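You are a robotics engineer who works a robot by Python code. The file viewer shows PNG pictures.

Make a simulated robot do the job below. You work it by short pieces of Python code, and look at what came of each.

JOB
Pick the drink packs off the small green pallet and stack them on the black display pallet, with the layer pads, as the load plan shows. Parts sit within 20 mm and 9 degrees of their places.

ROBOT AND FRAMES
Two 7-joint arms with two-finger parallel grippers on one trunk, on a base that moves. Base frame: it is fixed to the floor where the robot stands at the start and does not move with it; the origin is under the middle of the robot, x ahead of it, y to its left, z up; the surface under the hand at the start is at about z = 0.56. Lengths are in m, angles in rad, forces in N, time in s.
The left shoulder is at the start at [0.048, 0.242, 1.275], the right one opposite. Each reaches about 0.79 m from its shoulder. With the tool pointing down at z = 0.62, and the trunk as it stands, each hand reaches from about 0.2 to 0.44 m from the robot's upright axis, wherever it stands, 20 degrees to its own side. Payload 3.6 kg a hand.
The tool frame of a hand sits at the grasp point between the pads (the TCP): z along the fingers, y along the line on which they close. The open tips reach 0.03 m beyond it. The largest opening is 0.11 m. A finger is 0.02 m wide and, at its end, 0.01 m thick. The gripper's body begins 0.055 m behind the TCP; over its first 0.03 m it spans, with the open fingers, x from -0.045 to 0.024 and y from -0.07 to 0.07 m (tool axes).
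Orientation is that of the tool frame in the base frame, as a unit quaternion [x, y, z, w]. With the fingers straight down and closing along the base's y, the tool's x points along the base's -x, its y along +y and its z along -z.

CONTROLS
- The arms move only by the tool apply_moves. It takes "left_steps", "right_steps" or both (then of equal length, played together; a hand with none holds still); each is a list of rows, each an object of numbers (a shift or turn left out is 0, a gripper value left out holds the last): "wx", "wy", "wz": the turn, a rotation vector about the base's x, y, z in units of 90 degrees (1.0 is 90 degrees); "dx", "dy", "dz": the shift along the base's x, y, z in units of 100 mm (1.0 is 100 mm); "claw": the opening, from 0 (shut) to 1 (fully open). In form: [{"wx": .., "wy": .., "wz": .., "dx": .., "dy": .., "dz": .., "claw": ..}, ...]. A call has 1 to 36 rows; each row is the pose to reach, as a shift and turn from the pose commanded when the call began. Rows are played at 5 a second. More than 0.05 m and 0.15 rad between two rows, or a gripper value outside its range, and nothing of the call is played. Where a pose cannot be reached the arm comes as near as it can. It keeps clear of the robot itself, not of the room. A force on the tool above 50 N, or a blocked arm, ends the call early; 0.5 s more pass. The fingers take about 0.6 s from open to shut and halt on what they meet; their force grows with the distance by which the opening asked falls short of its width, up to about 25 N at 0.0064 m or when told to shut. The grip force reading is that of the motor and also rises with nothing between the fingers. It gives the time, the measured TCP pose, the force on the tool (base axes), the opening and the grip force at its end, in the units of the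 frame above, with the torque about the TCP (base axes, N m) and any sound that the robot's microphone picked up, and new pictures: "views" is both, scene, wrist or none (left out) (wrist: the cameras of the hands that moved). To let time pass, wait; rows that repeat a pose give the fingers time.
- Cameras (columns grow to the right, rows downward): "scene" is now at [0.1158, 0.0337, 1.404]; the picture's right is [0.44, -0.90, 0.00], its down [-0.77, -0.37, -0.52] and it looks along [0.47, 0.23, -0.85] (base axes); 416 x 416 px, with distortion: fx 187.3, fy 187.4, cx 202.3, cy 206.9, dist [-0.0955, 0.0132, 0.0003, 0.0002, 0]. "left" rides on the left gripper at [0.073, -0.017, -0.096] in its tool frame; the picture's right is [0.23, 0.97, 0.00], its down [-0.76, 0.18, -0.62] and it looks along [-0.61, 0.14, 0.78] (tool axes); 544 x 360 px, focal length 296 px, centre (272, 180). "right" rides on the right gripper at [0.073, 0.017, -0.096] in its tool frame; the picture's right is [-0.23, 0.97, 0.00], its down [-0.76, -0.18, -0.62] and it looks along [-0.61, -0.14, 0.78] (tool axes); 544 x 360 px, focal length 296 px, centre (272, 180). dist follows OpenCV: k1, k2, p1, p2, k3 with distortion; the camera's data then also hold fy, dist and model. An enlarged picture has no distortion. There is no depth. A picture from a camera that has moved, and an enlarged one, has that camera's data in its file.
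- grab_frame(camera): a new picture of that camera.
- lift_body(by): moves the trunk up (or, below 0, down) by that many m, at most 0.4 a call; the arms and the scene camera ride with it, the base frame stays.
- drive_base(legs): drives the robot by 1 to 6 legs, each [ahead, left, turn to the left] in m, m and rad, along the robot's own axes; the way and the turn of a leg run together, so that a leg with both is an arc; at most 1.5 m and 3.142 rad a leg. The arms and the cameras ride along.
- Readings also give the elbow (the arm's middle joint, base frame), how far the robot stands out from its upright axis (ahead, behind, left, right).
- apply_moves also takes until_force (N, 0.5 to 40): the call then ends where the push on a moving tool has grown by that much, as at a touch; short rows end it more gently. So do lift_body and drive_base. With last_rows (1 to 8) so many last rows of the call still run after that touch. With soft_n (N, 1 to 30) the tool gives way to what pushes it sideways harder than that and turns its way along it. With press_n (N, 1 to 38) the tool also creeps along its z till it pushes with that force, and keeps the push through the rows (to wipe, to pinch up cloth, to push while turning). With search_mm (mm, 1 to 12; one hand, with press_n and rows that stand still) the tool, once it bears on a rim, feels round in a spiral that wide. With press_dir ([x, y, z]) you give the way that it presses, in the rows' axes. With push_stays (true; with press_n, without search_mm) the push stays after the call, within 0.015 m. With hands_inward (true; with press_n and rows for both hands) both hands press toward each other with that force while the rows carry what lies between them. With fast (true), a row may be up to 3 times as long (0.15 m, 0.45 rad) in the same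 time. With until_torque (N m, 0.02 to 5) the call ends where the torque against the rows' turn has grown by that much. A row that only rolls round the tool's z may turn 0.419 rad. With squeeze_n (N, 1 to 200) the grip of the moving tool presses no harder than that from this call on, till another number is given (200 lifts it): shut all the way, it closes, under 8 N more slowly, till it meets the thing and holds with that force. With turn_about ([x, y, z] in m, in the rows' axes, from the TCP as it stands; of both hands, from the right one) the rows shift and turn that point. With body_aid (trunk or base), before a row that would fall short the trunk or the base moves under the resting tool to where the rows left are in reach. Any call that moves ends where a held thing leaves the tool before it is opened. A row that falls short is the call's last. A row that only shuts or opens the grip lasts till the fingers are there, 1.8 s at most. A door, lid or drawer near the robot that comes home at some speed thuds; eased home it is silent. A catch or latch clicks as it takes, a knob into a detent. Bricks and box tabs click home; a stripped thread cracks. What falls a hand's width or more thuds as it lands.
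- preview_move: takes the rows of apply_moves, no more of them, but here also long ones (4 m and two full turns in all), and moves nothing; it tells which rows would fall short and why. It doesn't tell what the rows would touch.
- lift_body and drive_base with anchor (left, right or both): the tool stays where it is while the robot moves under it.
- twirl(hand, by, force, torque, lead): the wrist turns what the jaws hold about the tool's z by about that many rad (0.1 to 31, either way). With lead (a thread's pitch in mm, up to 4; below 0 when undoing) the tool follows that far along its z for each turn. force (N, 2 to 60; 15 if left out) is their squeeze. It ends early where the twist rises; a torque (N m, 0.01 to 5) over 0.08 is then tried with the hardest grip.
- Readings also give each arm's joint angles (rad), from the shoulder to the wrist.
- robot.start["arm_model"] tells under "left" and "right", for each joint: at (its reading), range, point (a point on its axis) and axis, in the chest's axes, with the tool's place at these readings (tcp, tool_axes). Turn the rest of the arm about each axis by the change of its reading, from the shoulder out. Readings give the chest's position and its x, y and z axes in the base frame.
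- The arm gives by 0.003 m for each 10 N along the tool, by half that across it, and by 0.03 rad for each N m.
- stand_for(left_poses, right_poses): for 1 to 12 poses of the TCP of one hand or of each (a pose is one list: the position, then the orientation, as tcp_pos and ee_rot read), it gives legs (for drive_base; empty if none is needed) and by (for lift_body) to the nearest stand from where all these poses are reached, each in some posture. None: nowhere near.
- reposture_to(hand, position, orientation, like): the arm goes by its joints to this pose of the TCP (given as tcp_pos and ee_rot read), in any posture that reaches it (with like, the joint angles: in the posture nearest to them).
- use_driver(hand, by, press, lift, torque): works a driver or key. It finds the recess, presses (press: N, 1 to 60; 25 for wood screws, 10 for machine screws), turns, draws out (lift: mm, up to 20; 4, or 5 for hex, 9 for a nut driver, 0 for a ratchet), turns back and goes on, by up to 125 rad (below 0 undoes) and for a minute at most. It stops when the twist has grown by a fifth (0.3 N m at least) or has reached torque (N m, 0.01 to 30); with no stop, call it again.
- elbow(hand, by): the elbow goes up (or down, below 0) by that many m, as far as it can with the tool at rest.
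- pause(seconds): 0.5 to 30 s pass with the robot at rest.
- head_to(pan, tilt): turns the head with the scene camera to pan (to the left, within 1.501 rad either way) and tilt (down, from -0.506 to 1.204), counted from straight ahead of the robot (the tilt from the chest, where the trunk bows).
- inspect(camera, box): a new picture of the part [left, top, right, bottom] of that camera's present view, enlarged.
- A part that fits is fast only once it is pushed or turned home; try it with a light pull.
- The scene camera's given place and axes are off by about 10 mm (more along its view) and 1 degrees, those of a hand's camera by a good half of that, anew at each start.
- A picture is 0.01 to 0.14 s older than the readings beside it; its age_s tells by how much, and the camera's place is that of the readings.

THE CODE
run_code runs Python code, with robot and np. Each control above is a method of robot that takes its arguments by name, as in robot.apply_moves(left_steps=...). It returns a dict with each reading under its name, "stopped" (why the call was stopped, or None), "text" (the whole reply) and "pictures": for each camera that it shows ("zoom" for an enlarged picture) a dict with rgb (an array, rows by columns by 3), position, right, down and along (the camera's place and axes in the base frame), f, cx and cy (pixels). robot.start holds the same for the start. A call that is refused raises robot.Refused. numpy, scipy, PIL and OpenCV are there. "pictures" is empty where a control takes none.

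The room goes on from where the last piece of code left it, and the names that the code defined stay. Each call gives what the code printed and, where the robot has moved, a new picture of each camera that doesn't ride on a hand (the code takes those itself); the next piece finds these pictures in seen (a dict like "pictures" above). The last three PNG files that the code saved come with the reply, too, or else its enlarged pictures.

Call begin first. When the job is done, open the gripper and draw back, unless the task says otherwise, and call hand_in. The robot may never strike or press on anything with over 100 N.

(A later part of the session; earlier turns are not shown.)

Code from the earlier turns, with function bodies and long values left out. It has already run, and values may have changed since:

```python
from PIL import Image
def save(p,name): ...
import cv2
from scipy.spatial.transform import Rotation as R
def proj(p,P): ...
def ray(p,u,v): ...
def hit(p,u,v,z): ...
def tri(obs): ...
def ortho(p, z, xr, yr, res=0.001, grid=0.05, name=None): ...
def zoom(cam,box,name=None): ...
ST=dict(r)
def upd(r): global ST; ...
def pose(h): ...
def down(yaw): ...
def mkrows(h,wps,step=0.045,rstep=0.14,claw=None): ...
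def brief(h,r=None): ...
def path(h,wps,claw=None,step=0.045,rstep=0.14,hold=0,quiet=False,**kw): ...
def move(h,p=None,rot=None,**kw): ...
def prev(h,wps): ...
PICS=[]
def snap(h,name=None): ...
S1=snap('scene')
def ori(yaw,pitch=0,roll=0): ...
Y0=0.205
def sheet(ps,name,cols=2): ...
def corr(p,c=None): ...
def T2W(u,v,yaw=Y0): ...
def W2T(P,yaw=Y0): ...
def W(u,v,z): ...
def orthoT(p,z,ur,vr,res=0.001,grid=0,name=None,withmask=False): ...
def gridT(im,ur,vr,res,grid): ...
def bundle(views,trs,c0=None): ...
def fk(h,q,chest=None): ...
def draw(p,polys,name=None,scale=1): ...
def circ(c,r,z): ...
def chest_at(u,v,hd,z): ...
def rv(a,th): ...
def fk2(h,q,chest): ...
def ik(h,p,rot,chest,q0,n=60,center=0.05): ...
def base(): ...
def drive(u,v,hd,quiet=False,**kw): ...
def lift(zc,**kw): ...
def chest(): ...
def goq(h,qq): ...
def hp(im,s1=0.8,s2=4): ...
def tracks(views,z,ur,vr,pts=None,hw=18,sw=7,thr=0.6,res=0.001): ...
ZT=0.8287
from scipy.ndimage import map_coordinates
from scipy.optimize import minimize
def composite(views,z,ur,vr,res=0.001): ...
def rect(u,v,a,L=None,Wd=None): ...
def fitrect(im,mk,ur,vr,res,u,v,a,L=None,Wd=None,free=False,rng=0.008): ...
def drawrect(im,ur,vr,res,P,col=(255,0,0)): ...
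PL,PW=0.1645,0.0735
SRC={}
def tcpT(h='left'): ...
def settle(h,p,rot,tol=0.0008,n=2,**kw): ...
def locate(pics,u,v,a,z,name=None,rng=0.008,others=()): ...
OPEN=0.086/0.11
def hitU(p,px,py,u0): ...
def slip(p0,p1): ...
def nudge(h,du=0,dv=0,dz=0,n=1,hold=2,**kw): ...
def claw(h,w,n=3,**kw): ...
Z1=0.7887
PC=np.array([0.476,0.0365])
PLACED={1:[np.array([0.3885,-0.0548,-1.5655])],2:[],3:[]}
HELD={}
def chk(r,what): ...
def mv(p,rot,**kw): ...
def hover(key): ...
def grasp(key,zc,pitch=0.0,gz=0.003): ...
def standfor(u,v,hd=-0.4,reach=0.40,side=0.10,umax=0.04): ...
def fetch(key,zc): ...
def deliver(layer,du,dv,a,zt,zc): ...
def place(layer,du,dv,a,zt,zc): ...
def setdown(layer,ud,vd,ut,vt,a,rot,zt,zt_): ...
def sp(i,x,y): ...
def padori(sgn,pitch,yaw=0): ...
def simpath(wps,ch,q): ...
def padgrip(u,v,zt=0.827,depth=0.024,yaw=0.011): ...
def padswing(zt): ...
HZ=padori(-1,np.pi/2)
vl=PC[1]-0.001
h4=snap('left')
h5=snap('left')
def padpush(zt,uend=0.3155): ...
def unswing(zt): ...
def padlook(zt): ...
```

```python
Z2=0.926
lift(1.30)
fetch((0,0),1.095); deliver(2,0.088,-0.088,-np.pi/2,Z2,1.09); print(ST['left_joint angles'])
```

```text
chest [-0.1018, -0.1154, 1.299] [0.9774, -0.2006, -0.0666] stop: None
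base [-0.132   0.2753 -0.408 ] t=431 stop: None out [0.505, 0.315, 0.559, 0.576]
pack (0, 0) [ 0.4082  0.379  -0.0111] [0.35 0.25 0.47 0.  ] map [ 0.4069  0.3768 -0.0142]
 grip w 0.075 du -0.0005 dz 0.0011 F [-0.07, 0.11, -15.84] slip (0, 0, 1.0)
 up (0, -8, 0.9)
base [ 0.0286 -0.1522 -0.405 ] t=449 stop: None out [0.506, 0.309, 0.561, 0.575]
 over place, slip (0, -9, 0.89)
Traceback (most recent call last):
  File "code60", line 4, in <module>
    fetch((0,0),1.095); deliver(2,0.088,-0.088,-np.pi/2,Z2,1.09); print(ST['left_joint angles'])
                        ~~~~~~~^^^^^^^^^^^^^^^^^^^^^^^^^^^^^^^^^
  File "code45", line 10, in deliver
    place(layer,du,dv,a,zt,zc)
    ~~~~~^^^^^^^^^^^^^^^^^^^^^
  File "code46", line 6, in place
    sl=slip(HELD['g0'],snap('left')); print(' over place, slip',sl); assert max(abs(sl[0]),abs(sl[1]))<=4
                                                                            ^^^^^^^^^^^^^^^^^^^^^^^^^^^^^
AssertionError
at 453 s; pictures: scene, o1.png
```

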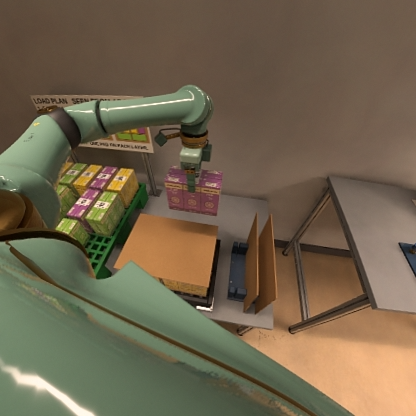

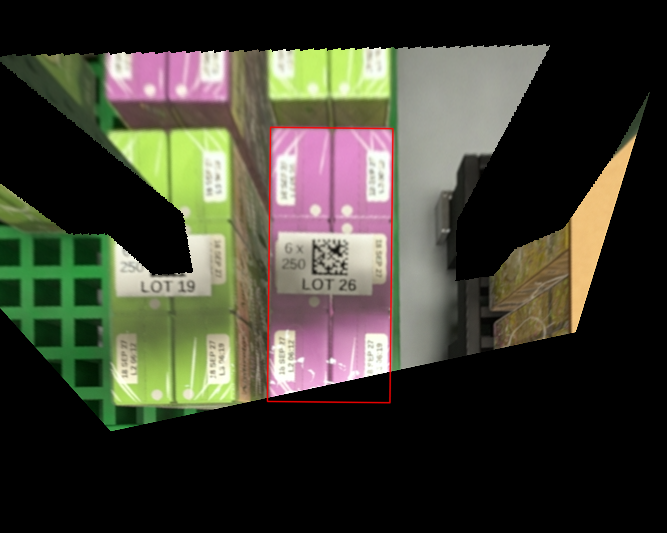

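```python
g9=snap('left'); brief('left'); print(slip(HELD['g0'],g9))
def inhand(p,zt):
    q=corr(p); xs=np.arange(0.07,-0.05,-0.0004); ys=np.arange(-0.06,0.06,0.0004); Xx,Yy=np.meshgrid(xs,ys,indexing='ij')
    P=p['tcp']+p['rot'].apply(np.stack([Xx,Yy,np.full_like(Xx,zt)],-1).reshape(-1,3)).reshape(Xx.shape+(3,))
    uv=proj(q,P).astype(np.float32)-0.5; return cv2.remap(p['rgb'],uv[...,0],uv[...,1],cv2.INTER_CUBIC)
def inhand_fit(p0,p1,dz0):
    # pack motion in the tool: (dx, dz, pitch about y), by matching its top
    q0,q1=corr(p0),corr(p1); xs=np.arange(0.05,-0.022,-0.0006); ys=np.arange(-0.032,0.032,0.0006); Xx,Yy=np.meshgrid(xs,ys,indexing='ij')
    P=np.stack([Xx,Yy,np.zeros_like(Xx)],-1).reshape(-1,3); G0,G1=hp(p0['rgb'],1.2,8),hp(p1['rgb'],1.2,8)
    def s(G,q,p,Pt): uv=proj(q,p['tcp']+p['rot'].apply(Pt))-0.5; return map_coordinates(G,[uv[:,1],uv[:,0]],order=1,mode='nearest')
    a0=s(G0,q0,p0,P+[0,0,dz0])
    def f(x): return -np.corrcoef(a0,s(G1,q1,p1,R.from_euler('y',x[2]).apply(P)+[x[0],x[3],dz0+x[1]]))[0,1]
    best=min(((f([dx,dz,0,0]),dx,dz) for dx in np.arange(-0.006,0.0061,0.0015) for dz in np.arange(-0.002,0.016,0.0015)))
    x0=np.array([best[1],best[2],0,0]); r=minimize(f,x0,method='Nelder-Mead',options=dict(initial_simplex=np.vstack([x0,x0+np.diag([0.001,0.001,0.02,0.0005])]),xatol=5e-5,fatol=1e-4))
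    return r.x,-r.fun
print(inhand_fit(HELD['g0'],g9,HELD['dz']))
sheet([HELD['g0'],g9],'l.png')
```

```text
left t=452 pos [0.5612 0.0638 1.0917] rpy [ -0.2   0.  -78. ] F [0.0, 0.7, -16.3] M [0.0, 0.01, -0.02] w 0.0746 g 25.1 stop: None
(0, -9, 0.89)
(array([-0.0001,  0.0062,  0.0043,  0.0012]), np.float64(0.881120934853642))
at 453 s; pictures: l.png
```

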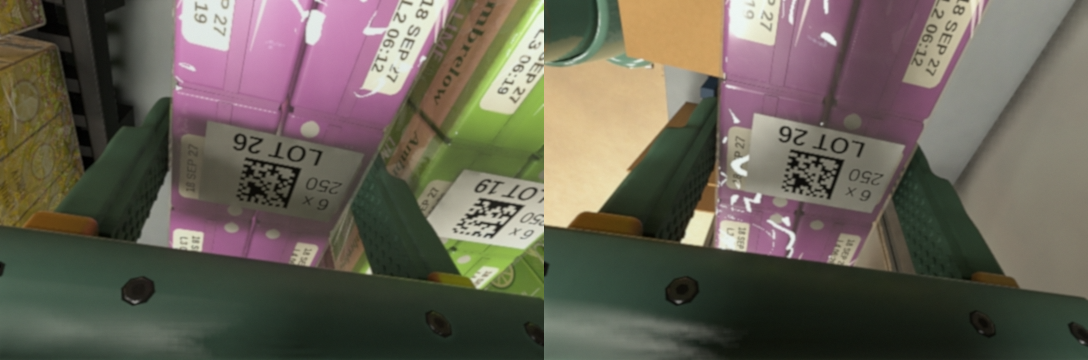

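```python
def glide(p,rot,acc=0.06,wacc=0.25,hold=2,h='left',**kw):
    p0,r0=pose(h); dv=(rot*r0.inv()).as_rotvec(); D=np.linalg.norm(p-p0); An=np.linalg.norm(dv)
    T=max(np.sqrt(np.pi**2/2*D/acc),np.sqrt(np.pi**2/2*An/wacc),0.6); n=int(min(36-hold,np.ceil(T/0.2))); rows=[]
    for i in range(1,n+1):
        s=0.5-0.5*np.cos(np.pi*i/n); w=dv*s/(np.pi/2); d=(p-p0)*s*10
        rows.append(dict(wx=float(w[0]),wy=float(w[1]),wz=float(w[2]),dx=float(d[0]),dy=float(d[1]),dz=float(d[2])))
    r=upd(robot.apply_moves(**{h+'_steps':rows+[rows[-1]]*hold},**kw)); chk(r,'glide')
    if np.linalg.norm(pose(h)[0]-p)>0.008: print(r['text']); raise RuntimeError('short')
    return r
def recheck(tag):
    g=snap('left'); sl=slip(HELD['g0'],g)
    if max(abs(sl[0]),abs(sl[1]))>=2:
        x,cc=inhand_fit(HELD['g0'],g,HELD['dz']); print('  SLID',tag,sl,x,round(cc,2))
        assert cc>0.6 and abs(x[2])<0.04
        HELD['dz']+=x[1]; HELD['du']-=x[0]; HELD['g0']=g
        assert HELD['dz']<0.016
    else: print('  hold ok',tag,sl)
def place(layer,du,dv,a,zt,zc):
    ud,vd=PC+[du,dv]; rot=ori(Y0+a,HELD['pitch'])
    def tg(): return ud-HELD['du']*np.cos(a),vd-HELD['du']*np.sin(a),zt+HELD['dz']
    recheck('after drive'); ut,vt,zt_=tg()
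    glide(W(ut,vt,max(zc,zt_+0.155)),rot)
    glide(W(ut,vt,zt_+0.148),rot); recheck('over place'); ut,vt,zt_=tg(); settle('left',W(ut,vt,zt_+0.148),rot,tol=0.0015,n=1)
    glide(W(ut,vt,zt_+0.06),rot,acc=0.02,until_force=7)
    glide(W(ut,vt,zt_+0.012),rot,acc=0.02,until_force=7)
    recheck('low'); ut,vt,zt_=tg()
    settle('left',W(ut,vt,zt_+0.007),rot,step=0.002)
    setdown(layer,ud,vd,ut,vt,a,rot,zt,zt_)
HELD['dz']+=0.0062; HELD['g0']=g9
place(2,0.088,-0.088,-np.pi/2,Z2,1.09)
```

```text
hold ok after drive (0, 0, 1.0)
  hold ok over place (0, 0, 1.0)
  hold ok low (0, 0, 0.99)
 down at [ 0.5627 -0.0531  0.9285] top 0.9212 F [1.65, 1.81, 0.36] M [-0.16, 0.22, -0.06]
 opened 0.0803 [-0.1, -0.6, 0.5]
 placed: off mm [0.1 4.2] deg -0.8 [0.1  0.19 0.29 0.03] t=477
at 477 s; pictures: scene, o2.png
```

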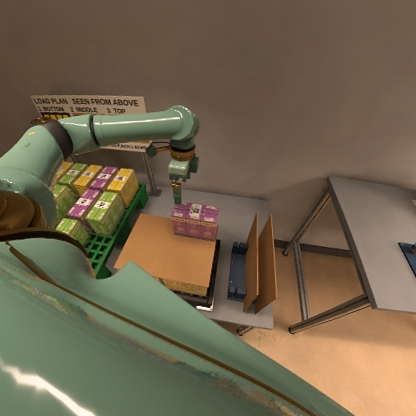

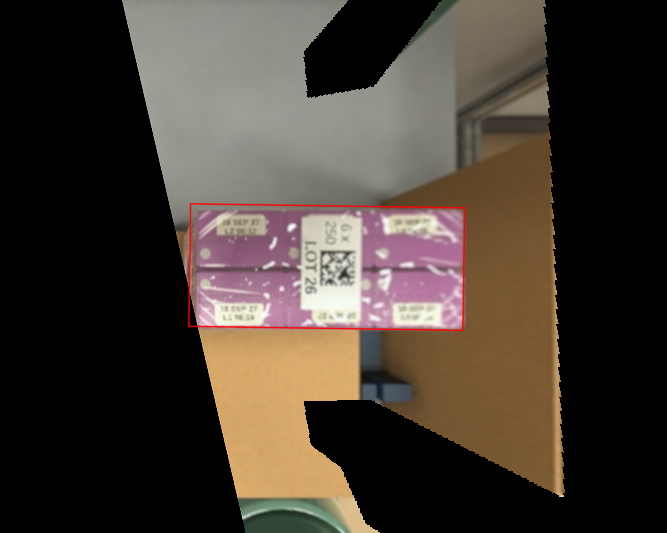

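```python
Z2=0.922
def fitrect(im,mk,ur,vr,res,u,v,a,L=None,Wd=None,free=False,rng=0.008):
    L=L or PL; Wd=Wd or PW
    g=cv2.GaussianBlur(np.log(im.astype(np.float32)+20),(0,0),0.0007/res); mk=cv2.erode(mk,np.ones((7,7),np.uint8)).astype(np.float32)
    def smp(I,P): return map_coordinates(I,[(ur[1]-P[:,0])/res,(vr[1]-P[:,1])/res],order=1)
    def sm3(P): return np.stack([smp(g[...,k],P) for k in range(3)],-1)
    def sc(x,parts=False):
        d=np.array([np.cos(x[2]),np.sin(x[2])]); n=np.array([-d[1],d[0]]); c=np.array(x[:2]); o=[]
        for e,hh,t,ht in ((n,Wd/2,d,L/2),(-n,Wd/2,d,L/2),(d,L/2,n,Wd/2),(-d,L/2,n,Wd/2)):
            P=c+e*hh+np.outer(np.linspace(-ht+0.004,ht-0.004,40),t)
            ok=(smp(mk,P)>0.99); df=np.clip(sm3(P-e*0.0012)-sm3(P+e*0.0012),-0.8,0.8)*ok[:,None]
            o.append(np.linalg.norm(df.mean(0))/1.5)
        return o if parts else -sum(np.sqrt(o))
    best=min(((sc([u+du,v+dv,a+da]),u+du,v+dv,a+da) for du in np.arange(-rng,rng+1e-6,0.002) for dv in np.arange(-rng,rng+1e-6,0.002) for da in (-0.025,0,0.025)))
    x0=np.array(best[1:]); S=np.diag([0.001,0.001,0.01])
    s=minimize(sc,x0,method='Nelder-Mead',options=dict(initial_simplex=np.vstack([x0,x0+S]),xatol=1e-4,fatol=1e-4))
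    return s.x,np.round(sc(s.x,True),2)
x,s,_=locate([PICS[-1]],PC[0]+0.088,PC[1]-0.088,-np.pi/2,Z2,'o2.png'); print(x-[PC[0]+0.088,PC[1]-0.088,-np.pi/2],s); PLACED[2][-1]=x
def grasp(key,zc,pitch=0.0,gz=0.002):
    u,v,a=SRC[key]; rot=ori(Y0+a,pitch)
    mv(W(u,v,ZT+0.042),rot,claw=OPEN,hold=3); settle('left',W(u,v,ZT+0.042),rot)
    chk(move('left',W(u,v,ZT+gz),rot,step=0.008,hold=2,until_force=8,quiet=True),'descent')
    settle('left',W(u,v,ZT+gz),rot,tol=0.0013,n=1,until_force=8)
    r=claw('left',0); t,e=tcpT()
    assert 0.071<r['left_gripper_width']<0.079, r['left_gripper_width']
    HELD.update(key=key,du=u-t[0],dz=t[2]-ZT,pitch=pitch,g0=snap('left'))
    r=glide(W(u,v,ZT+0.025),rot,acc=0.02,hold=3); f=r['left_mean force']
    print(' grip w',r['left_gripper_width'],'du %.4f dz %.4f'%(HELD['du'],HELD['dz']),'F',f); recheck('off')
    assert -18<f[2]<-14
    if zc: glide(W(u,v,zc),rot,acc=0.04); recheck('up')
def deliver(layer,du,dv,a,zt,zc):
    chk(drive(*standfor(PC[0]+du,PC[1]+dv),until_force=15),'drive')
    place(layer,du,dv,a,zt,zc)
fetch((1,1),1.095); print(ST['left_joint angles'],ST['chest position'])
```

```text
[-0.0001 -0.0001 -0.0113] [0.18 0.35 0.41 0.15]
base [ 0.048  0.375 -0.416] t=485 stop: None out [0.505, 0.318, 0.559, 0.575]
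pack (1, 1) [ 0.5883  0.4748 -0.0114] [0.52 0.66 0.39 0.  ] map [ 0.5883  0.4754 -0.0092]
 grip w 0.0747 du -0.0005 dz 0.0024 F [-0.21, 0.13, -15.54]
  hold ok off (0, 0, 0.99)
  hold ok up (0, 0, 0.92)
[1.59, 1.021, -1.55, 1.82, 2.152, -1.894, 1.815] [-0.0021, 0.3745, 1.2997]
at 504 s; pictures: scene, o2.png, o1.png
```

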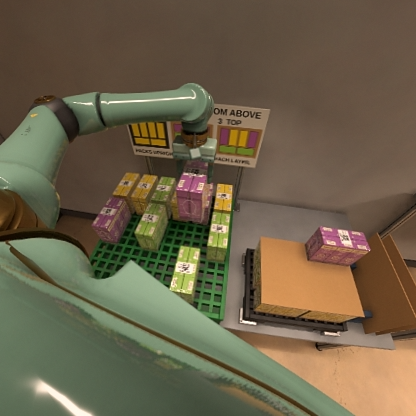

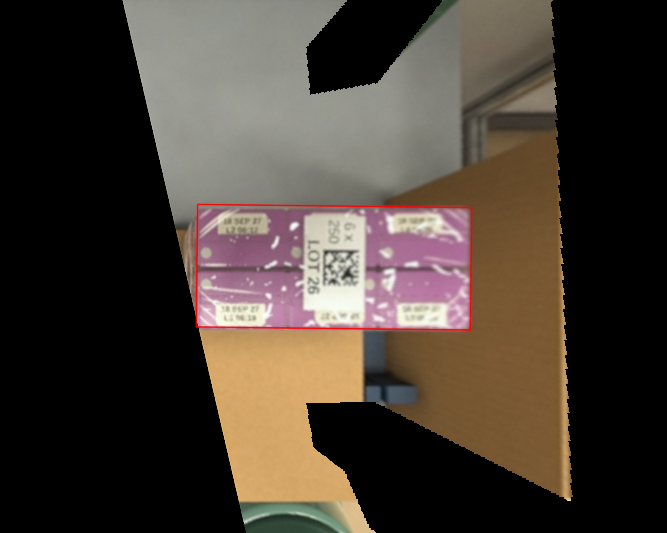

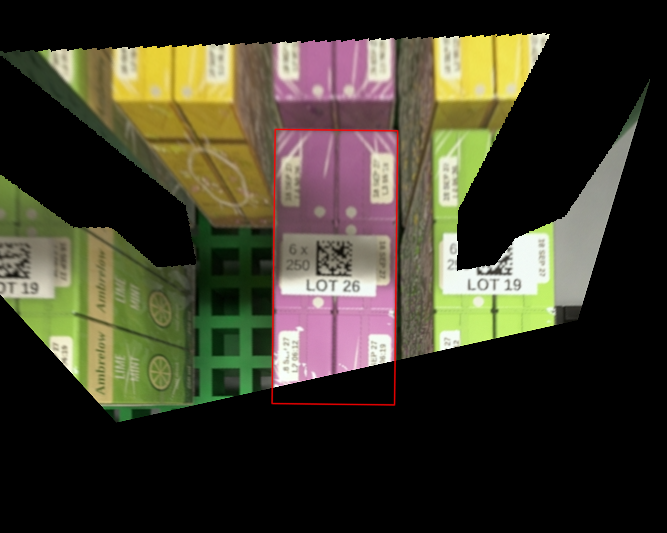

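```python
deliver(2,0.088,0.088,-np.pi/2,Z2,1.09)
```

```text
base [ 0.0278  0.0223 -0.4   ] t=512 stop: None out [0.507, 0.322, 0.56, 0.574]
  hold ok after drive (0, 0, 0.96)
  hold ok over place (0, 0, 0.94)
  hold ok low (0, 0, 0.95)
 down at [0.564  0.1232 0.9239] top 0.9215 F [0.2, 2.69, 0.73] M [-0.19, 0.01, 0.0]
 opened 0.081 [-0.2, -0.7, -0.1]
 placed: off mm [-0.6 -4. ] deg -0.4 [0.08 0.24 0.61 0.18] t=541
at 541 s; pictures: scene, o2.png
```

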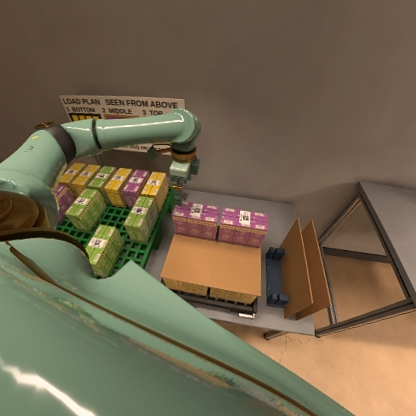

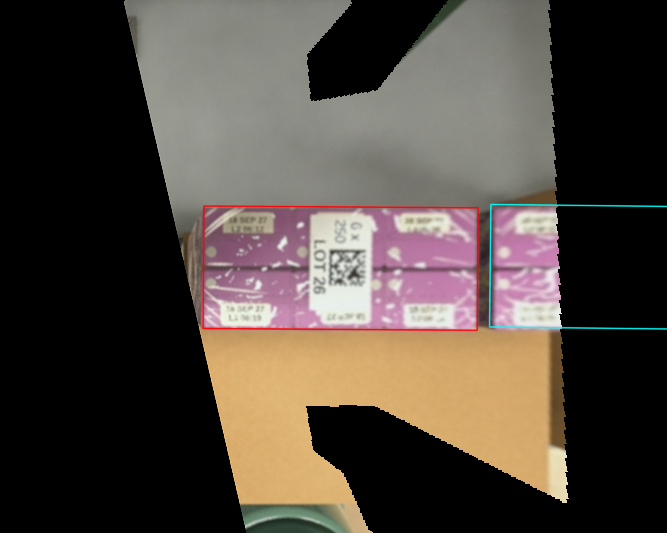

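```python
fetch((0,1),1.095); deliver(2,-0.044,-0.1365,0,Z2,1.09)
```

```text
base [-0.127   0.3645 -0.398 ] t=548 stop: None out [0.511, 0.287, 0.555, 0.576]
pack (0, 1) [0.4065 0.4737 0.0189] [0.59 0.64 0.77 0.  ] map [0.4066 0.4734 0.0185]
 grip w 0.0748 du 0.0013 dz 0.0021 F [-0.15, 0.21, -15.88]
  hold ok off (0, 0, 1.0)
  hold ok up (0, 0, 0.99)
base [-0.1105 -0.1973 -0.408 ] t=578 stop: None out [0.502, 0.287, 0.563, 0.575]
  hold ok after drive (0, 0, 0.99)
  hold ok over place (0, 0, 0.99)
  hold ok low (0, 0, 0.99)
 down at [ 0.4301 -0.0992  0.9251] top 0.923 F [2.24, -0.4, -0.52] M [-0.15, 0.04, -0.05]
 opened 0.0807 [-1.3, -0.1, 0.1]
 placed: off mm [-1.2 -0. ] deg 0.7 [0.22 0.34 0.43 0.25] t=601
at 601 s; pictures: scene, o1.png, o2.png
```

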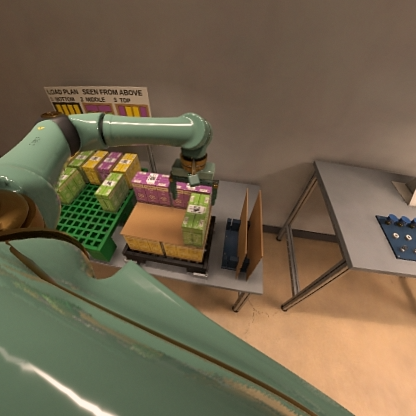

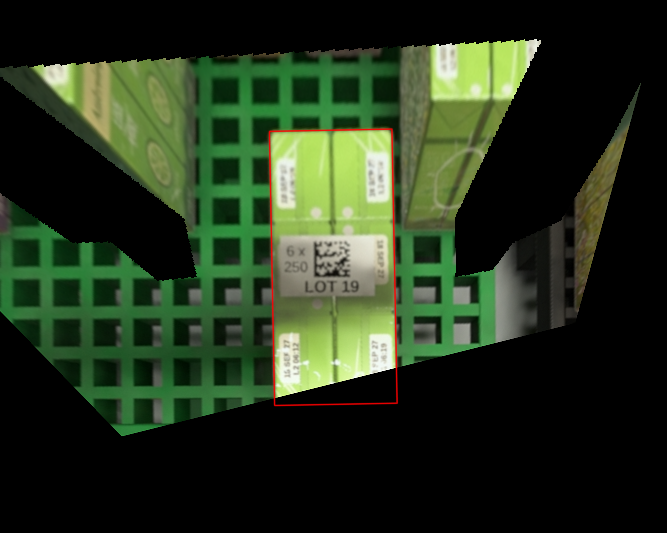

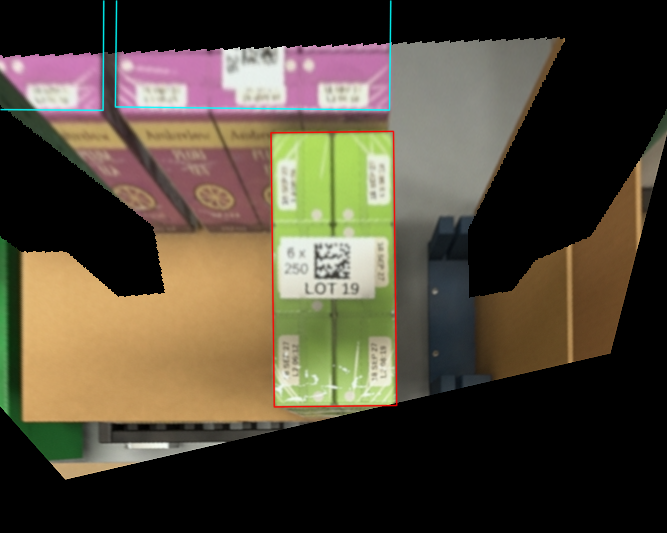

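```python
t,e=tcpT(); mv(W(t[0],t[1],1.10),ori(Y0))
chk(drive(-0.02,0.42,-0.4),'drive'); chk(drive(0.035,0.45,-0.8),'drive'); lift(1.23)
print(tcpT(),ST['left_joint angles'])
FV=[(W(0.66,0.45,1.02),ori(Y0,-0.05)),(W(0.68,0.60,0.98),ori(Y0,0)),(W(0.66,0.76,0.98),ori(Y0,0.0)),(W(0.60,0.60,1.02),ori(Y0,-0.5))]
print(prev('left',FV)); print(prev('left',[(W(0.769,0.572,1.05),ori(Y0)),(W(0.769,0.572,0.825),ori(Y0))]))
```

```text
base [-0.0208  0.4311 -0.398 ] t=607 stop: None out [0.475, 0.292, 0.567, 0.574]
base [ 0.0367  0.4468 -0.809 ] t=609 stop: None out [0.476, 0.306, 0.566, 0.575]
chest [-0.0235, 0.4234, 1.2317] [0.8206, -0.5609, -0.1099] stop: None
(array([0.5369, 0.3439, 1.0322]), array([ 0.0038,  0.0024, -0.3994])) [1.642, 1.091, -1.548, 2.039, 2.164, -1.911, 1.967]
every row is in reach
every row is in reach
at 611 s; pictures: scene
```

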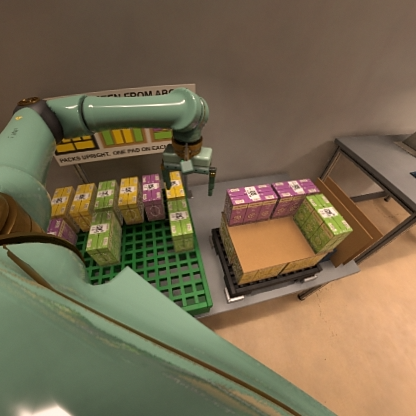

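```python
F=[]
for p,o in FV:
    mv(p,o,hold=3); F.append(snap('left'))
print(ST['left_joint angles'])
mv(W(0.62,0.57,1.0),ori(Y0))
sheet(F,'l.png')
ur,vr,res=(0.5,0.9),(0.3,0.95),0.0006
im,mk=composite(F[:3],ZT,ur,vr,res); im2=im.copy()
for j in range(6):
    x,s=fitrect(im,mk,ur,vr,res,0.7705-0.0007*j,0.3806+0.096*j,0.01,rng=0.004); print(j,x,s); SRC[2,j]=x; drawrect(im2,ur,vr,res,rect(*x))
Image.fromarray(im2).save('o1.png')
```

```text
[1.538, 2.018, -1.644, 2.424, 1.396, -1.48, 1.772]
0 [0.7727 0.3791 0.0253] [0.35 0.24 0.29 0.47]
1 [0.7721 0.4725 0.0132] [0.27 0.42 0.18 0.35]
2 [ 0.7712  0.5717 -0.0124] [0.5  0.31 0.34 0.35]
3 [0.7702 0.6659 0.0235] [0.24 0.06 0.19 0.27]
4 [0.7686 0.7629 0.    ] [0.26 0.32 0.31 0.1 ]
5 [0.7674 0.8586 0.0255] [0.19 0.11 0.19 0.21]
at 619 s; pictures: scene, l.png, o1.png
```

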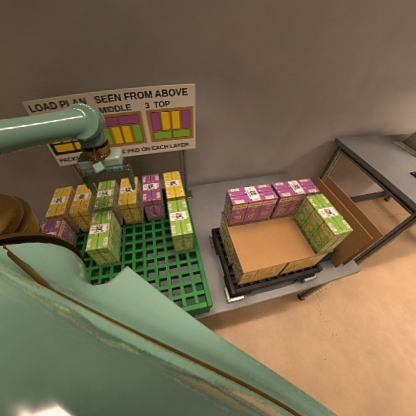

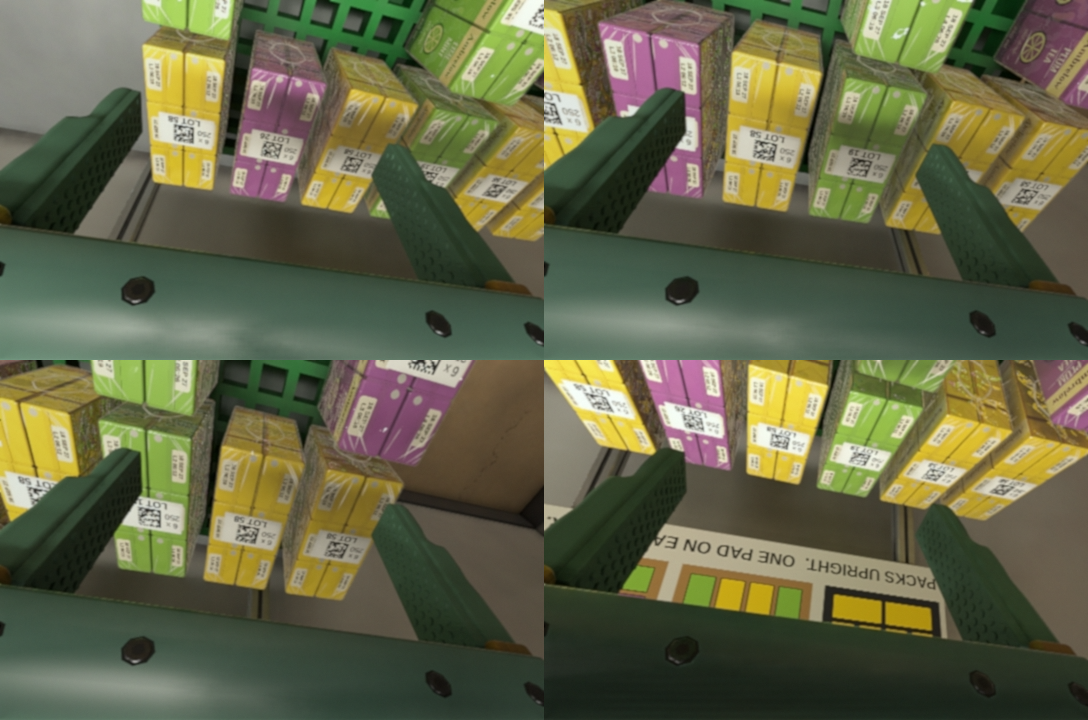

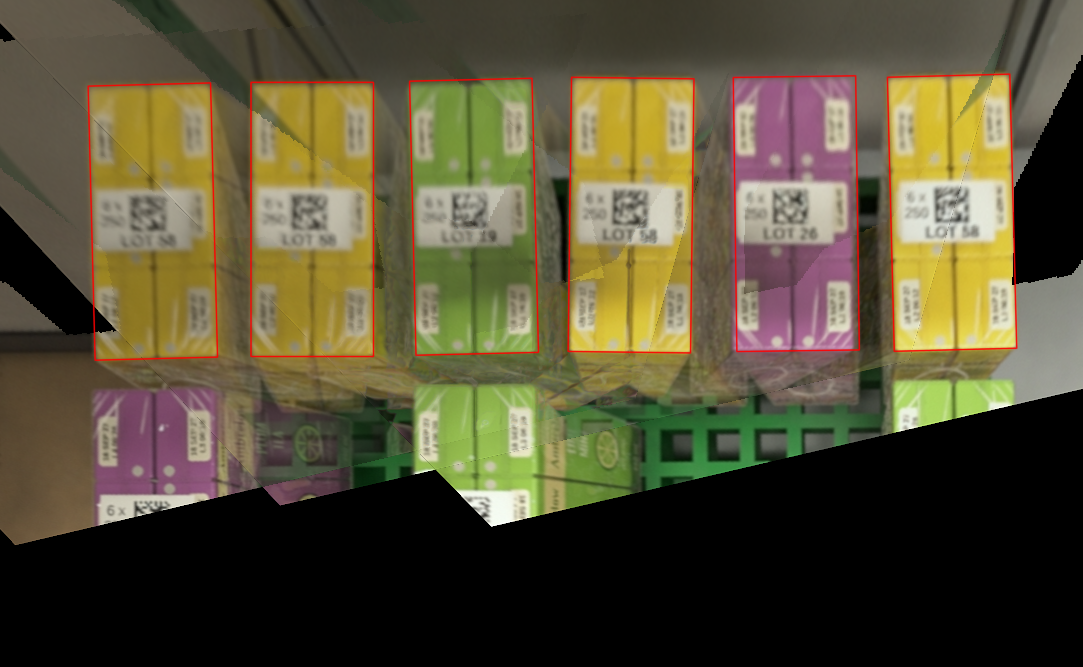

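```python
X,e=tri([(corr(F[3]),394,207),(seen['scene'],54,163)]); print('sign BL',W2T(X),e)
X,e=tri([(corr(F[3]),394,207),(S1,88,148)]); print('sign BL',W2T(X),e)
assert W2T(X)[0]>0.885
def fargrasp(key,zc):
    hover(key); grasp(key,0.995)
    u,v,a=SRC[key]; b=base()
    print(ST['left_joint angles'])
    glide(W(b[0]+0.60,b[1]+0.06,zc),ori(Y0),acc=0.04); recheck('back')
fargrasp((2,2),1.09); print(ST['left_joint angles'])
```

```text
sign BL [1.2277 1.0753 0.755 ] [array([ 2.6, -0.2]), array([ 1.1, -0.6])]
sign BL [0.8675 0.8327 0.9275] [array([ 4.9, 11.4]), array([2. , 2.8])]
Traceback (most recent call last):
  File "code68", line 4, in <module>
    assert W2T(X)[0]>0.885
           ^^^^^^^^^^^^^^^
AssertionError
at 619 s; pictures: none, as the robot has not moved
```

```python
SG=[F[3]]
for p,o in ((W(0.62,0.72,1.05),ori(Y0,-0.65)),(W(0.62,0.45,1.12),ori(Y0+0.1,-0.65))):
    print(prev('left',[(p,o)])); mv(p,o,hold=3); SG.append(snap('left'))
mv(W(0.62,0.57,1.0),ori(Y0))
sheet([cv2.resize(p['rgb'],None,fx=1.25,fy=1.25,interpolation=cv2.INTER_CUBIC) for p in SG],'l.png')
```

```text
every row is in reach
every row is in reach
at 625 s; pictures: scene, l.png
```

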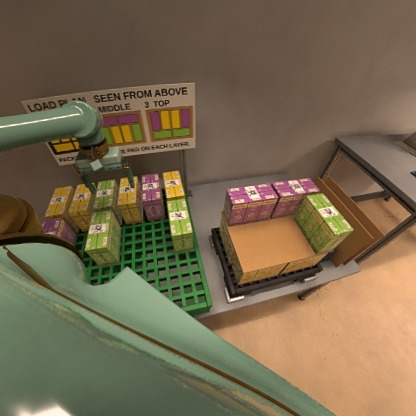

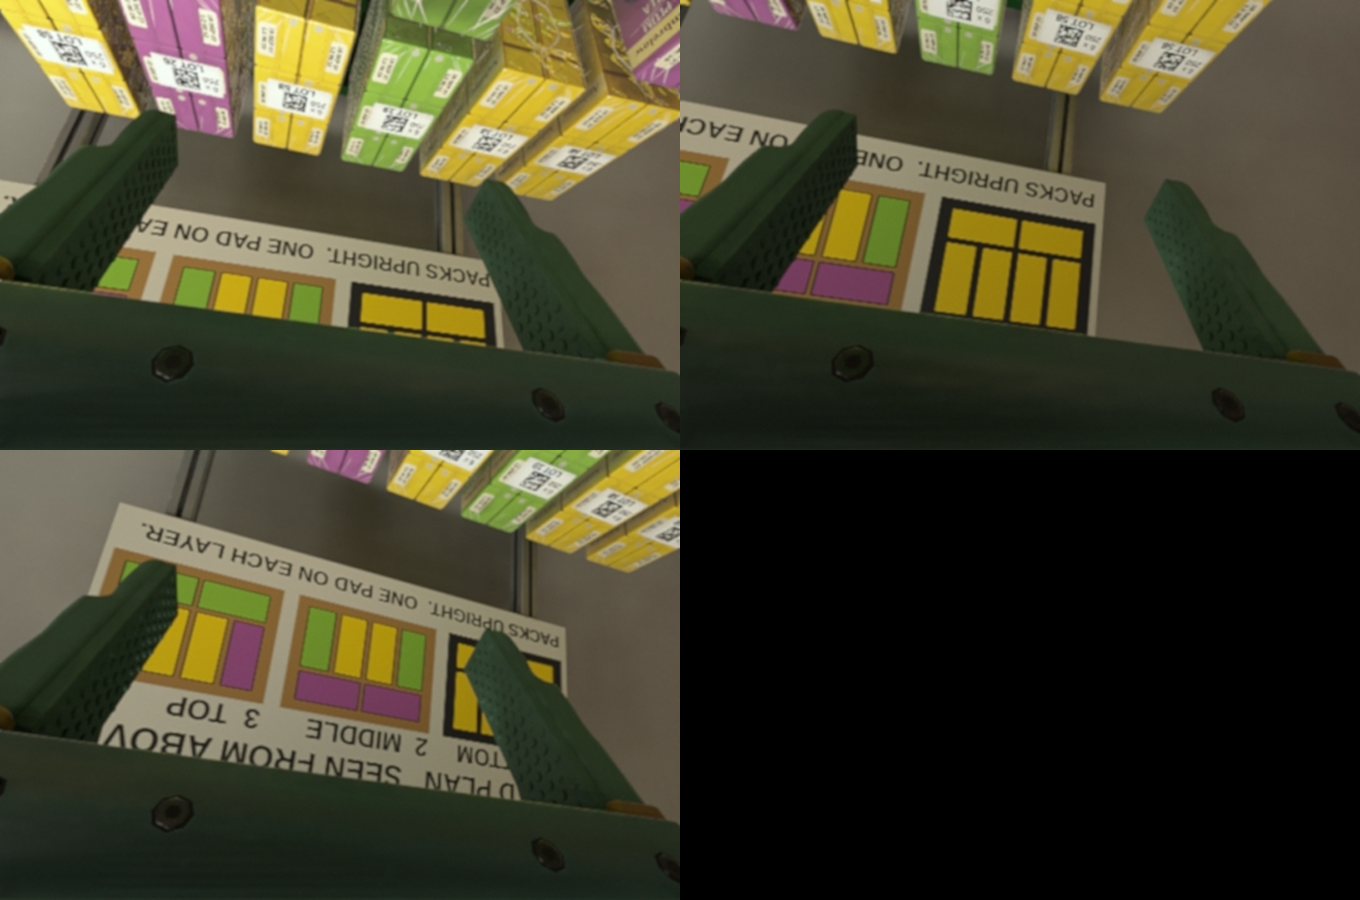

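```python
def sp(i,x,y): return (corr(SG[i]),(x-680*(i%2))/1.25,(y-450*(i//2))/1.25)
X,e=tri([sp(1,1106,183),sp(2,566,628)]); print('sign BL',W2T(X),e)
X2,e=tri([sp(0,352,282),sp(1,942,197),sp(2,449,634)]); print('plan1 corner',W2T(X2),e)
assert W2T(X)[0]>0.885
def fargrasp(key,zc):
    hover(key); grasp(key,0.995)
    u,v,a=SRC[key]; b=base()
    print(ST['left_joint angles'])
    glide(W(b[0]+0.60,b[1]+0.06,zc),ori(Y0),acc=0.04); recheck('back')
fargrasp((2,2),1.09); print(ST['left_joint angles'])
```

```text
sign BL [0.9231 0.8702 0.8909] [array([0. , 0.4]), array([-0. , -0.4])]
plan1 corner [0.9268 0.6747 0.9472] [array([-0.5,  0. ]), array([0.4, 0.6]), array([ 0.2, -0.6])]
pack (2, 2) [ 0.7698  0.5724 -0.0081] [0.31 0.58 0.3  0.  ] map [ 0.7712  0.5717 -0.0124]
 grip w 0.0749 du 0.0010 dz 0.0027 F [0.01, -0.2, -16.03]
  hold ok off (0, 0, 1.0)
  hold ok up (0, 0, 0.96)
[1.325, 1.405, -1.293, 1.265, 2.096, -1.785, 1.201]
  hold ok back (0, 0, 0.98)
[1.45, 1.538, -1.178, 1.922, 2.36, -2.143, 1.936]
at 647 s; pictures: scene, o1.png
```

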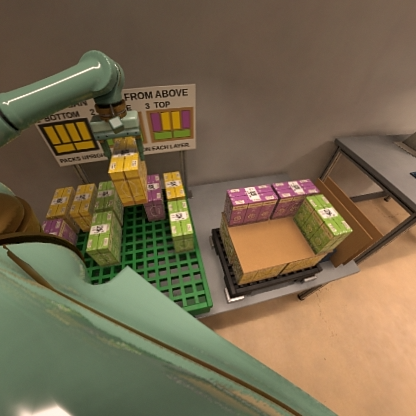

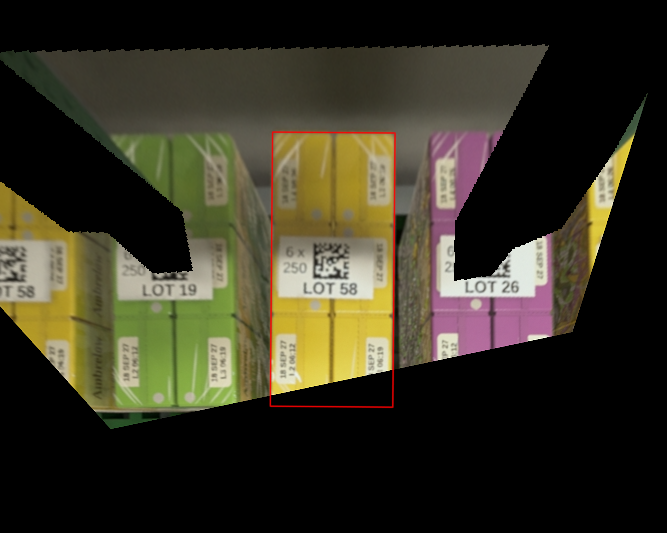

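```python
def deliver(layer,du,dv,a,zt,zc,hd=None):
    hd=round(base()[2]/0.4)*0.4 if hd is None else hd
    chk(drive(*standfor(PC[0]+du,PC[1]+dv,hd=hd),until_force=15),'drive')
    place(layer,du,dv,a,zt,zc)
deliver(2,-0.044,-0.0455,0,Z2,1.09)
```

```text
base [-0.1712 -0.0471 -0.803 ] t=659 stop: None out [0.431, 0.314, 0.615, 0.575]
  hold ok after drive (0, 0, 0.97)
  hold ok over place (0, 0, 0.97)
  hold ok low (0, 0, 0.97)
 down at [ 0.432  -0.0087  0.9253] top 0.9226 F [3.88, 1.04, -1.08] M [0.04, 0.33, -0.06]
 opened 0.0806 [-1.2, -0.1, 1.2]
 placed: off mm [-1.3 -0.2] deg 0.0 [0.29 0.73 0.51 0.4 ] t=684
at 684 s; pictures: scene, o2.png
```

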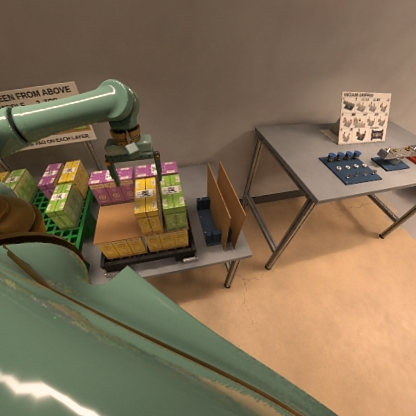

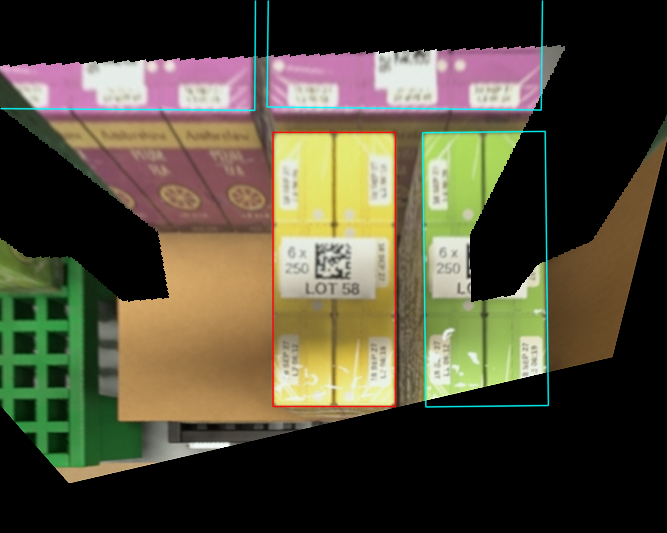

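```python
def fetchfar(key,zc,zpark=None):
    t,e=tcpT(); b=base(); zpark=zpark or zc
    mv(W(t[0],t[1],zpark),ori(Y0+e[2]),hold=0)
    mv(W(b[0]+0.60,b[1]+0.05,zpark),ori(Y0),hold=0)
    u,v,a=SRC[key]
    chk(drive(0.035,min(v-0.125,0.68),-0.8),'drive')
    tx=prev('left',[(W(u,v,1.0),ori(Y0)),(W(u,v,0.825),ori(Y0))]); assert tx.startswith('every'),tx
    fargrasp(key,zc)
fetchfar((2,5),1.09); deliver(2,-0.044,0.0455,0,Z2,1.09)
```

```text
base [ 0.0319  0.676  -0.809 ] t=691 stop: None out [0.437, 0.31, 0.614, 0.575]
pack (2, 5) [0.7677 0.8593 0.0322] [0.26 0.73 0.29 0.  ] map [0.7674 0.8586 0.0255]
 grip w 0.0747 du 0.0010 dz 0.0031 F [0.03, 0.14, -16.09]
  hold ok off (0, 0, 1.0)
  hold ok up (0, 0, 0.97)
[1.164, 1.496, -1.169, 1.23, 2.11, -1.752, 1.1]
  hold ok back (0, 0, 0.96)
base [-0.1659  0.0543 -0.813 ] t=728 stop: None out [0.426, 0.286, 0.616, 0.574]
  hold ok after drive (0, 0, 0.97)
  hold ok over place (0, 0, 0.97)
  hold ok low (0, 0, 0.97)
 down at [0.4316 0.0813 0.9241] top 0.921 F [1.39, 1.68, 0.63] M [0.01, 0.06, -0.06]
 opened 0.0805 [1.0, -0.4, -0.5]
 placed: off mm [-0.7 -1.8] deg 0.2 [0.33 0.62 0.51 0.41] t=754
at 754 s; pictures: scene, o1.png, o2.png
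```

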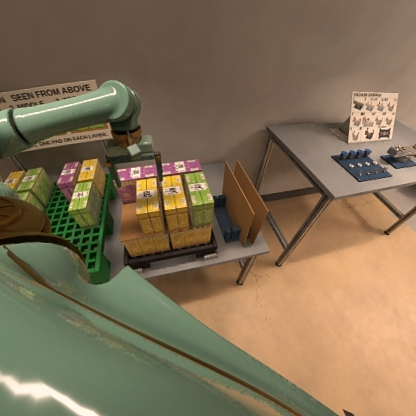

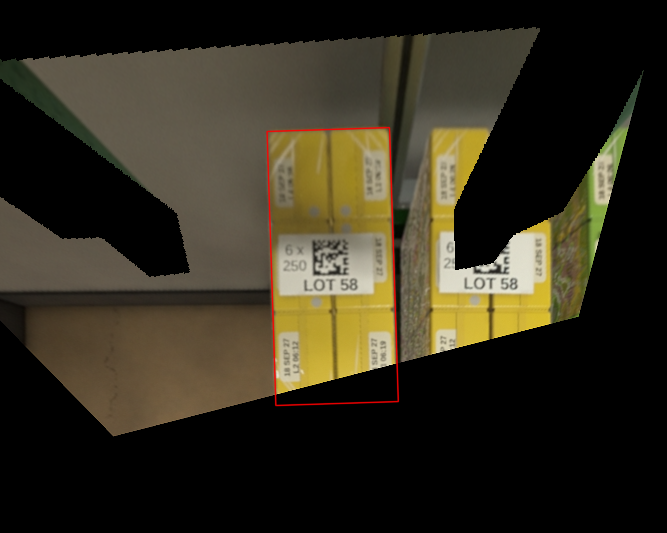

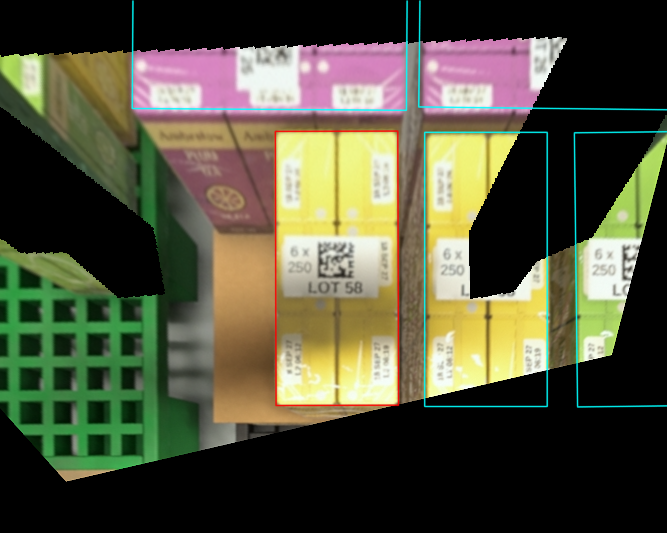

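```python
fetchfar((2,3),1.09); deliver(2,-0.044,0.1355,0,Z2,1.09)
```

```text
base [ 0.0396  0.545  -0.818 ] t=760 stop: None out [0.435, 0.298, 0.614, 0.576]
pack (2, 3) [0.7687 0.6683 0.0264] [0.2  0.38 0.13 0.  ] map [0.7702 0.6659 0.0235]
 grip w 0.0749 du -0.0009 dz 0.0010 F [-0.34, 0.09, -15.81]
  hold ok off (0, 0, 1.0)
  hold ok up (0, 0, 0.97)
[0.991, 1.395, -0.894, 1.297, 2.058, -1.868, 1.302]
  hold ok back (0, 0, 0.97)
base [-0.1745  0.1383 -0.795 ] t=794 stop: None out [0.425, 0.308, 0.616, 0.574]
  SLID after drive (0, -6, 0.91) [ 0.0007  0.0053 -0.0024  0.0004] 0.89
  hold ok over place (0, 0, 1.0)
  hold ok low (0, 0, 0.99)
 down at [0.4329 0.1734 0.9279] top 0.9216 F [1.24, 0.64, -2.15] M [-0.02, 0.07, -0.01]
 opened 0.0808 [-0.3, -0.9, -0.2]
 placed: off mm [-1.4 -0.8] deg -0.0 [0.23 0.7  0.48 0.36] t=819
at 819 s; pictures: scene, o1.png, o2.png
```

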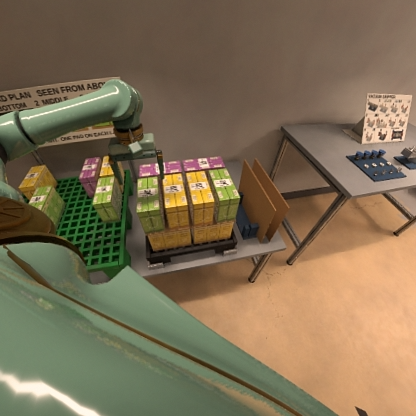

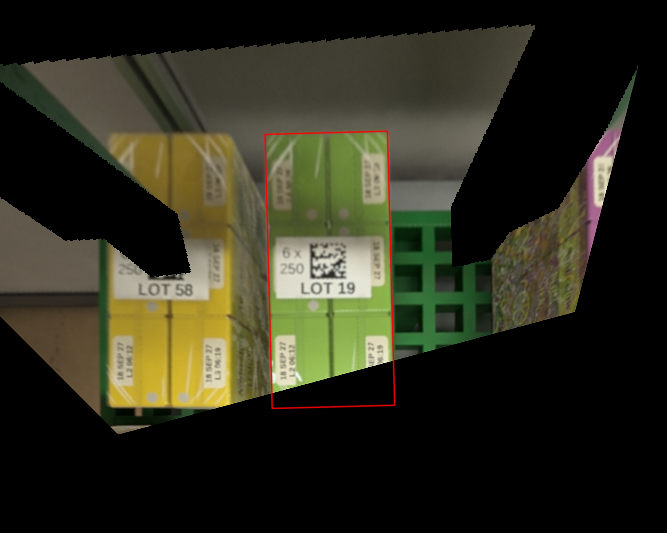

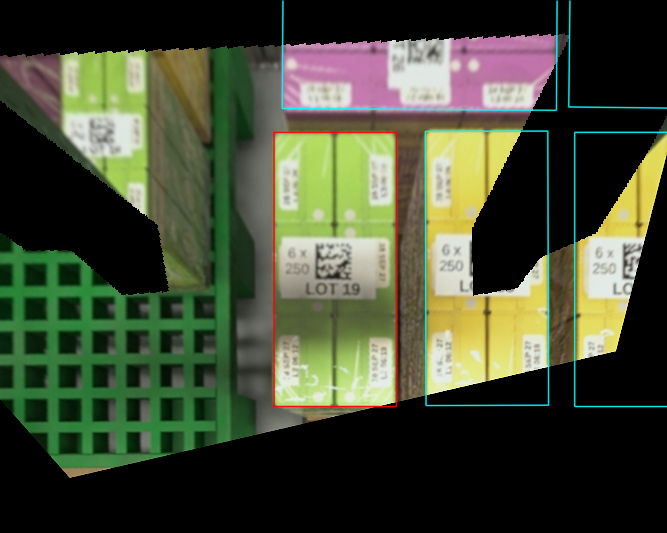

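```python
def clear(pts,ztop):
    lo=np.array([0.34,-0.145,0.5]); hi=np.array([0.612,0.218,ztop]); P=W2T(pts); best=9
    for a_,b_ in ((1,3),(3,5)):
        for t in np.linspace(0,1,15):
            x=P[a_]+(P[b_]-P[a_])*t; best=min(best,np.linalg.norm(np.maximum(0,np.maximum(lo-x,x-hi))))
    return best-0.06
qs=np.array([1.0,0.9,-1.3,1.6,1.6,-1.6,1.7])
for nm,v_,ztop in (('pad2',-0.297,0.922),('pad3',-0.358,1.056)):
    for bv,hd,cz in ((-0.40,-0.4,1.30),(-0.50,-0.4,1.30),(-0.58,-0.4,1.30),(-0.58,-0.4,1.36)):
        o=[]
        for z in (0.833,1.14):
            q,e,er,pts=ik('left',W(0.514,v_,z),ori(Y0),chest_at(-0.04,bv,hd,cz),qs,center=0.01); o.append('z%.2f clr %.3f err %.3f q %s'%(z,clear(pts,ztop),e,q.round(1)))
        print(nm,bv,cz,o)
```

```text
pad2 -0.4 1.3 ['z0.83 clr 0.101 err 0.000 q [ 0.9  0.8 -1.3  1.3  1.5 -1.4  1.4]', 'z1.14 clr 0.315 err 0.000 q [ 1.6  1.  -1.4  1.8  2.3 -2.1  1.9]']
pad2 -0.5 1.3 ['z0.83 clr 0.114 err 0.000 q [ 0.8  1.  -1.2  1.4  1.5 -1.3  1.2]', 'z1.14 clr 0.308 err 0.000 q [ 1.5  1.3 -1.3  1.8  2.3 -2.1  1.7]']
pad2 -0.58 1.3 ['z0.83 clr 0.122 err 0.000 q [ 0.7  1.1 -1.2  1.4  1.6 -1.2  1. ]', 'z1.14 clr 0.313 err 0.000 q [ 1.4  1.4 -1.2  1.8  2.3 -2.1  1.5]']
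pad2 -0.58 1.36 ['z0.83 clr 0.123 err 0.000 q [ 0.7  1.  -1.2  1.1  1.6 -1.1  0.9]', 'z1.14 clr 0.355 err 0.000 q [ 1.2  1.4 -1.2  1.8  2.1 -1.9  1.3]']
pad3 -0.4 1.3 ['z0.83 clr 0.000 err 0.000 q [ 0.9  0.6 -1.3  1.2  1.5 -1.5  1.5]', 'z1.14 clr 0.185 err 0.000 q [ 1.6  0.8 -1.5  1.7  2.3 -2.1  1.9]']
pad3 -0.5 1.3 ['z0.83 clr 0.023 err 0.000 q [ 0.9  0.9 -1.3  1.4  1.5 -1.4  1.3]', 'z1.14 clr 0.178 err 0.000 q [ 1.6  1.1 -1.4  1.8  2.3 -2.1  1.8]']
pad3 -0.58 1.3 ['z0.83 clr 0.054 err 0.000 q [ 0.8  1.  -1.2  1.4  1.6 -1.3  1.2]', 'z1.14 clr 0.174 err 0.000 q [ 1.5  1.3 -1.3  1.8  2.3 -2.1  1.6]']
pad3 -0.58 1.36 ['z0.83 clr 0.086 err 0.000 q [ 0.7  0.9 -1.2  1.2  1.5 -1.2  1. ]', 'z1.14 clr 0.213 err 0.000 q [ 1.3  1.3 -1.2  1.8  2.1 -1.9  1.5]']
at 819 s; pictures: none, as the robot has not moved
```

```python
t,e=tcpT(); mv(W(t[0],t[1],1.08),ori(Y0)); lift(1.30)
chk(drive(-0.10,-0.48,-0.4),'drive'); chk(drive(-0.04,-0.48,-0.4),'drive'); print(tcpT())
t,e=tcpT(); mv(W(0.45,-0.297,t[2]),ori(Y0))
mv(W(0.45,-0.297,1.0),ori(Y0),hold=3); p=snap('left')
ur,vr,res=(0.3,0.72),(-0.42,-0.15),0.0005
im=orthoT(p,0.827,ur,vr,res,grid=0.05); drawrect(im,ur,vr,res,rect(0.5147,-0.2968,0.011,0.35,0.004)); Image.fromarray(im).save('o1.png'); print(ST['left_joint angles'])
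```

```text
chest [-0.1756, 0.086, 1.2969] [0.8296, -0.5543, -0.0679] stop: None
base [-0.0884 -0.4787 -0.386 ] t=827 stop: None out [0.43, 0.302, 0.614, 0.575]
base [-0.0397 -0.4794 -0.393 ] t=828 stop: None out [0.429, 0.318, 0.614, 0.575]
(array([ 0.4652, -0.225 ,  1.1453]), array([-0.0044, -0.0007,  0.4044]))
[0.717, 1.148, -0.812, 1.988, 1.861, -1.958, 1.728]
at 831 s; pictures: scene, o1.png
```

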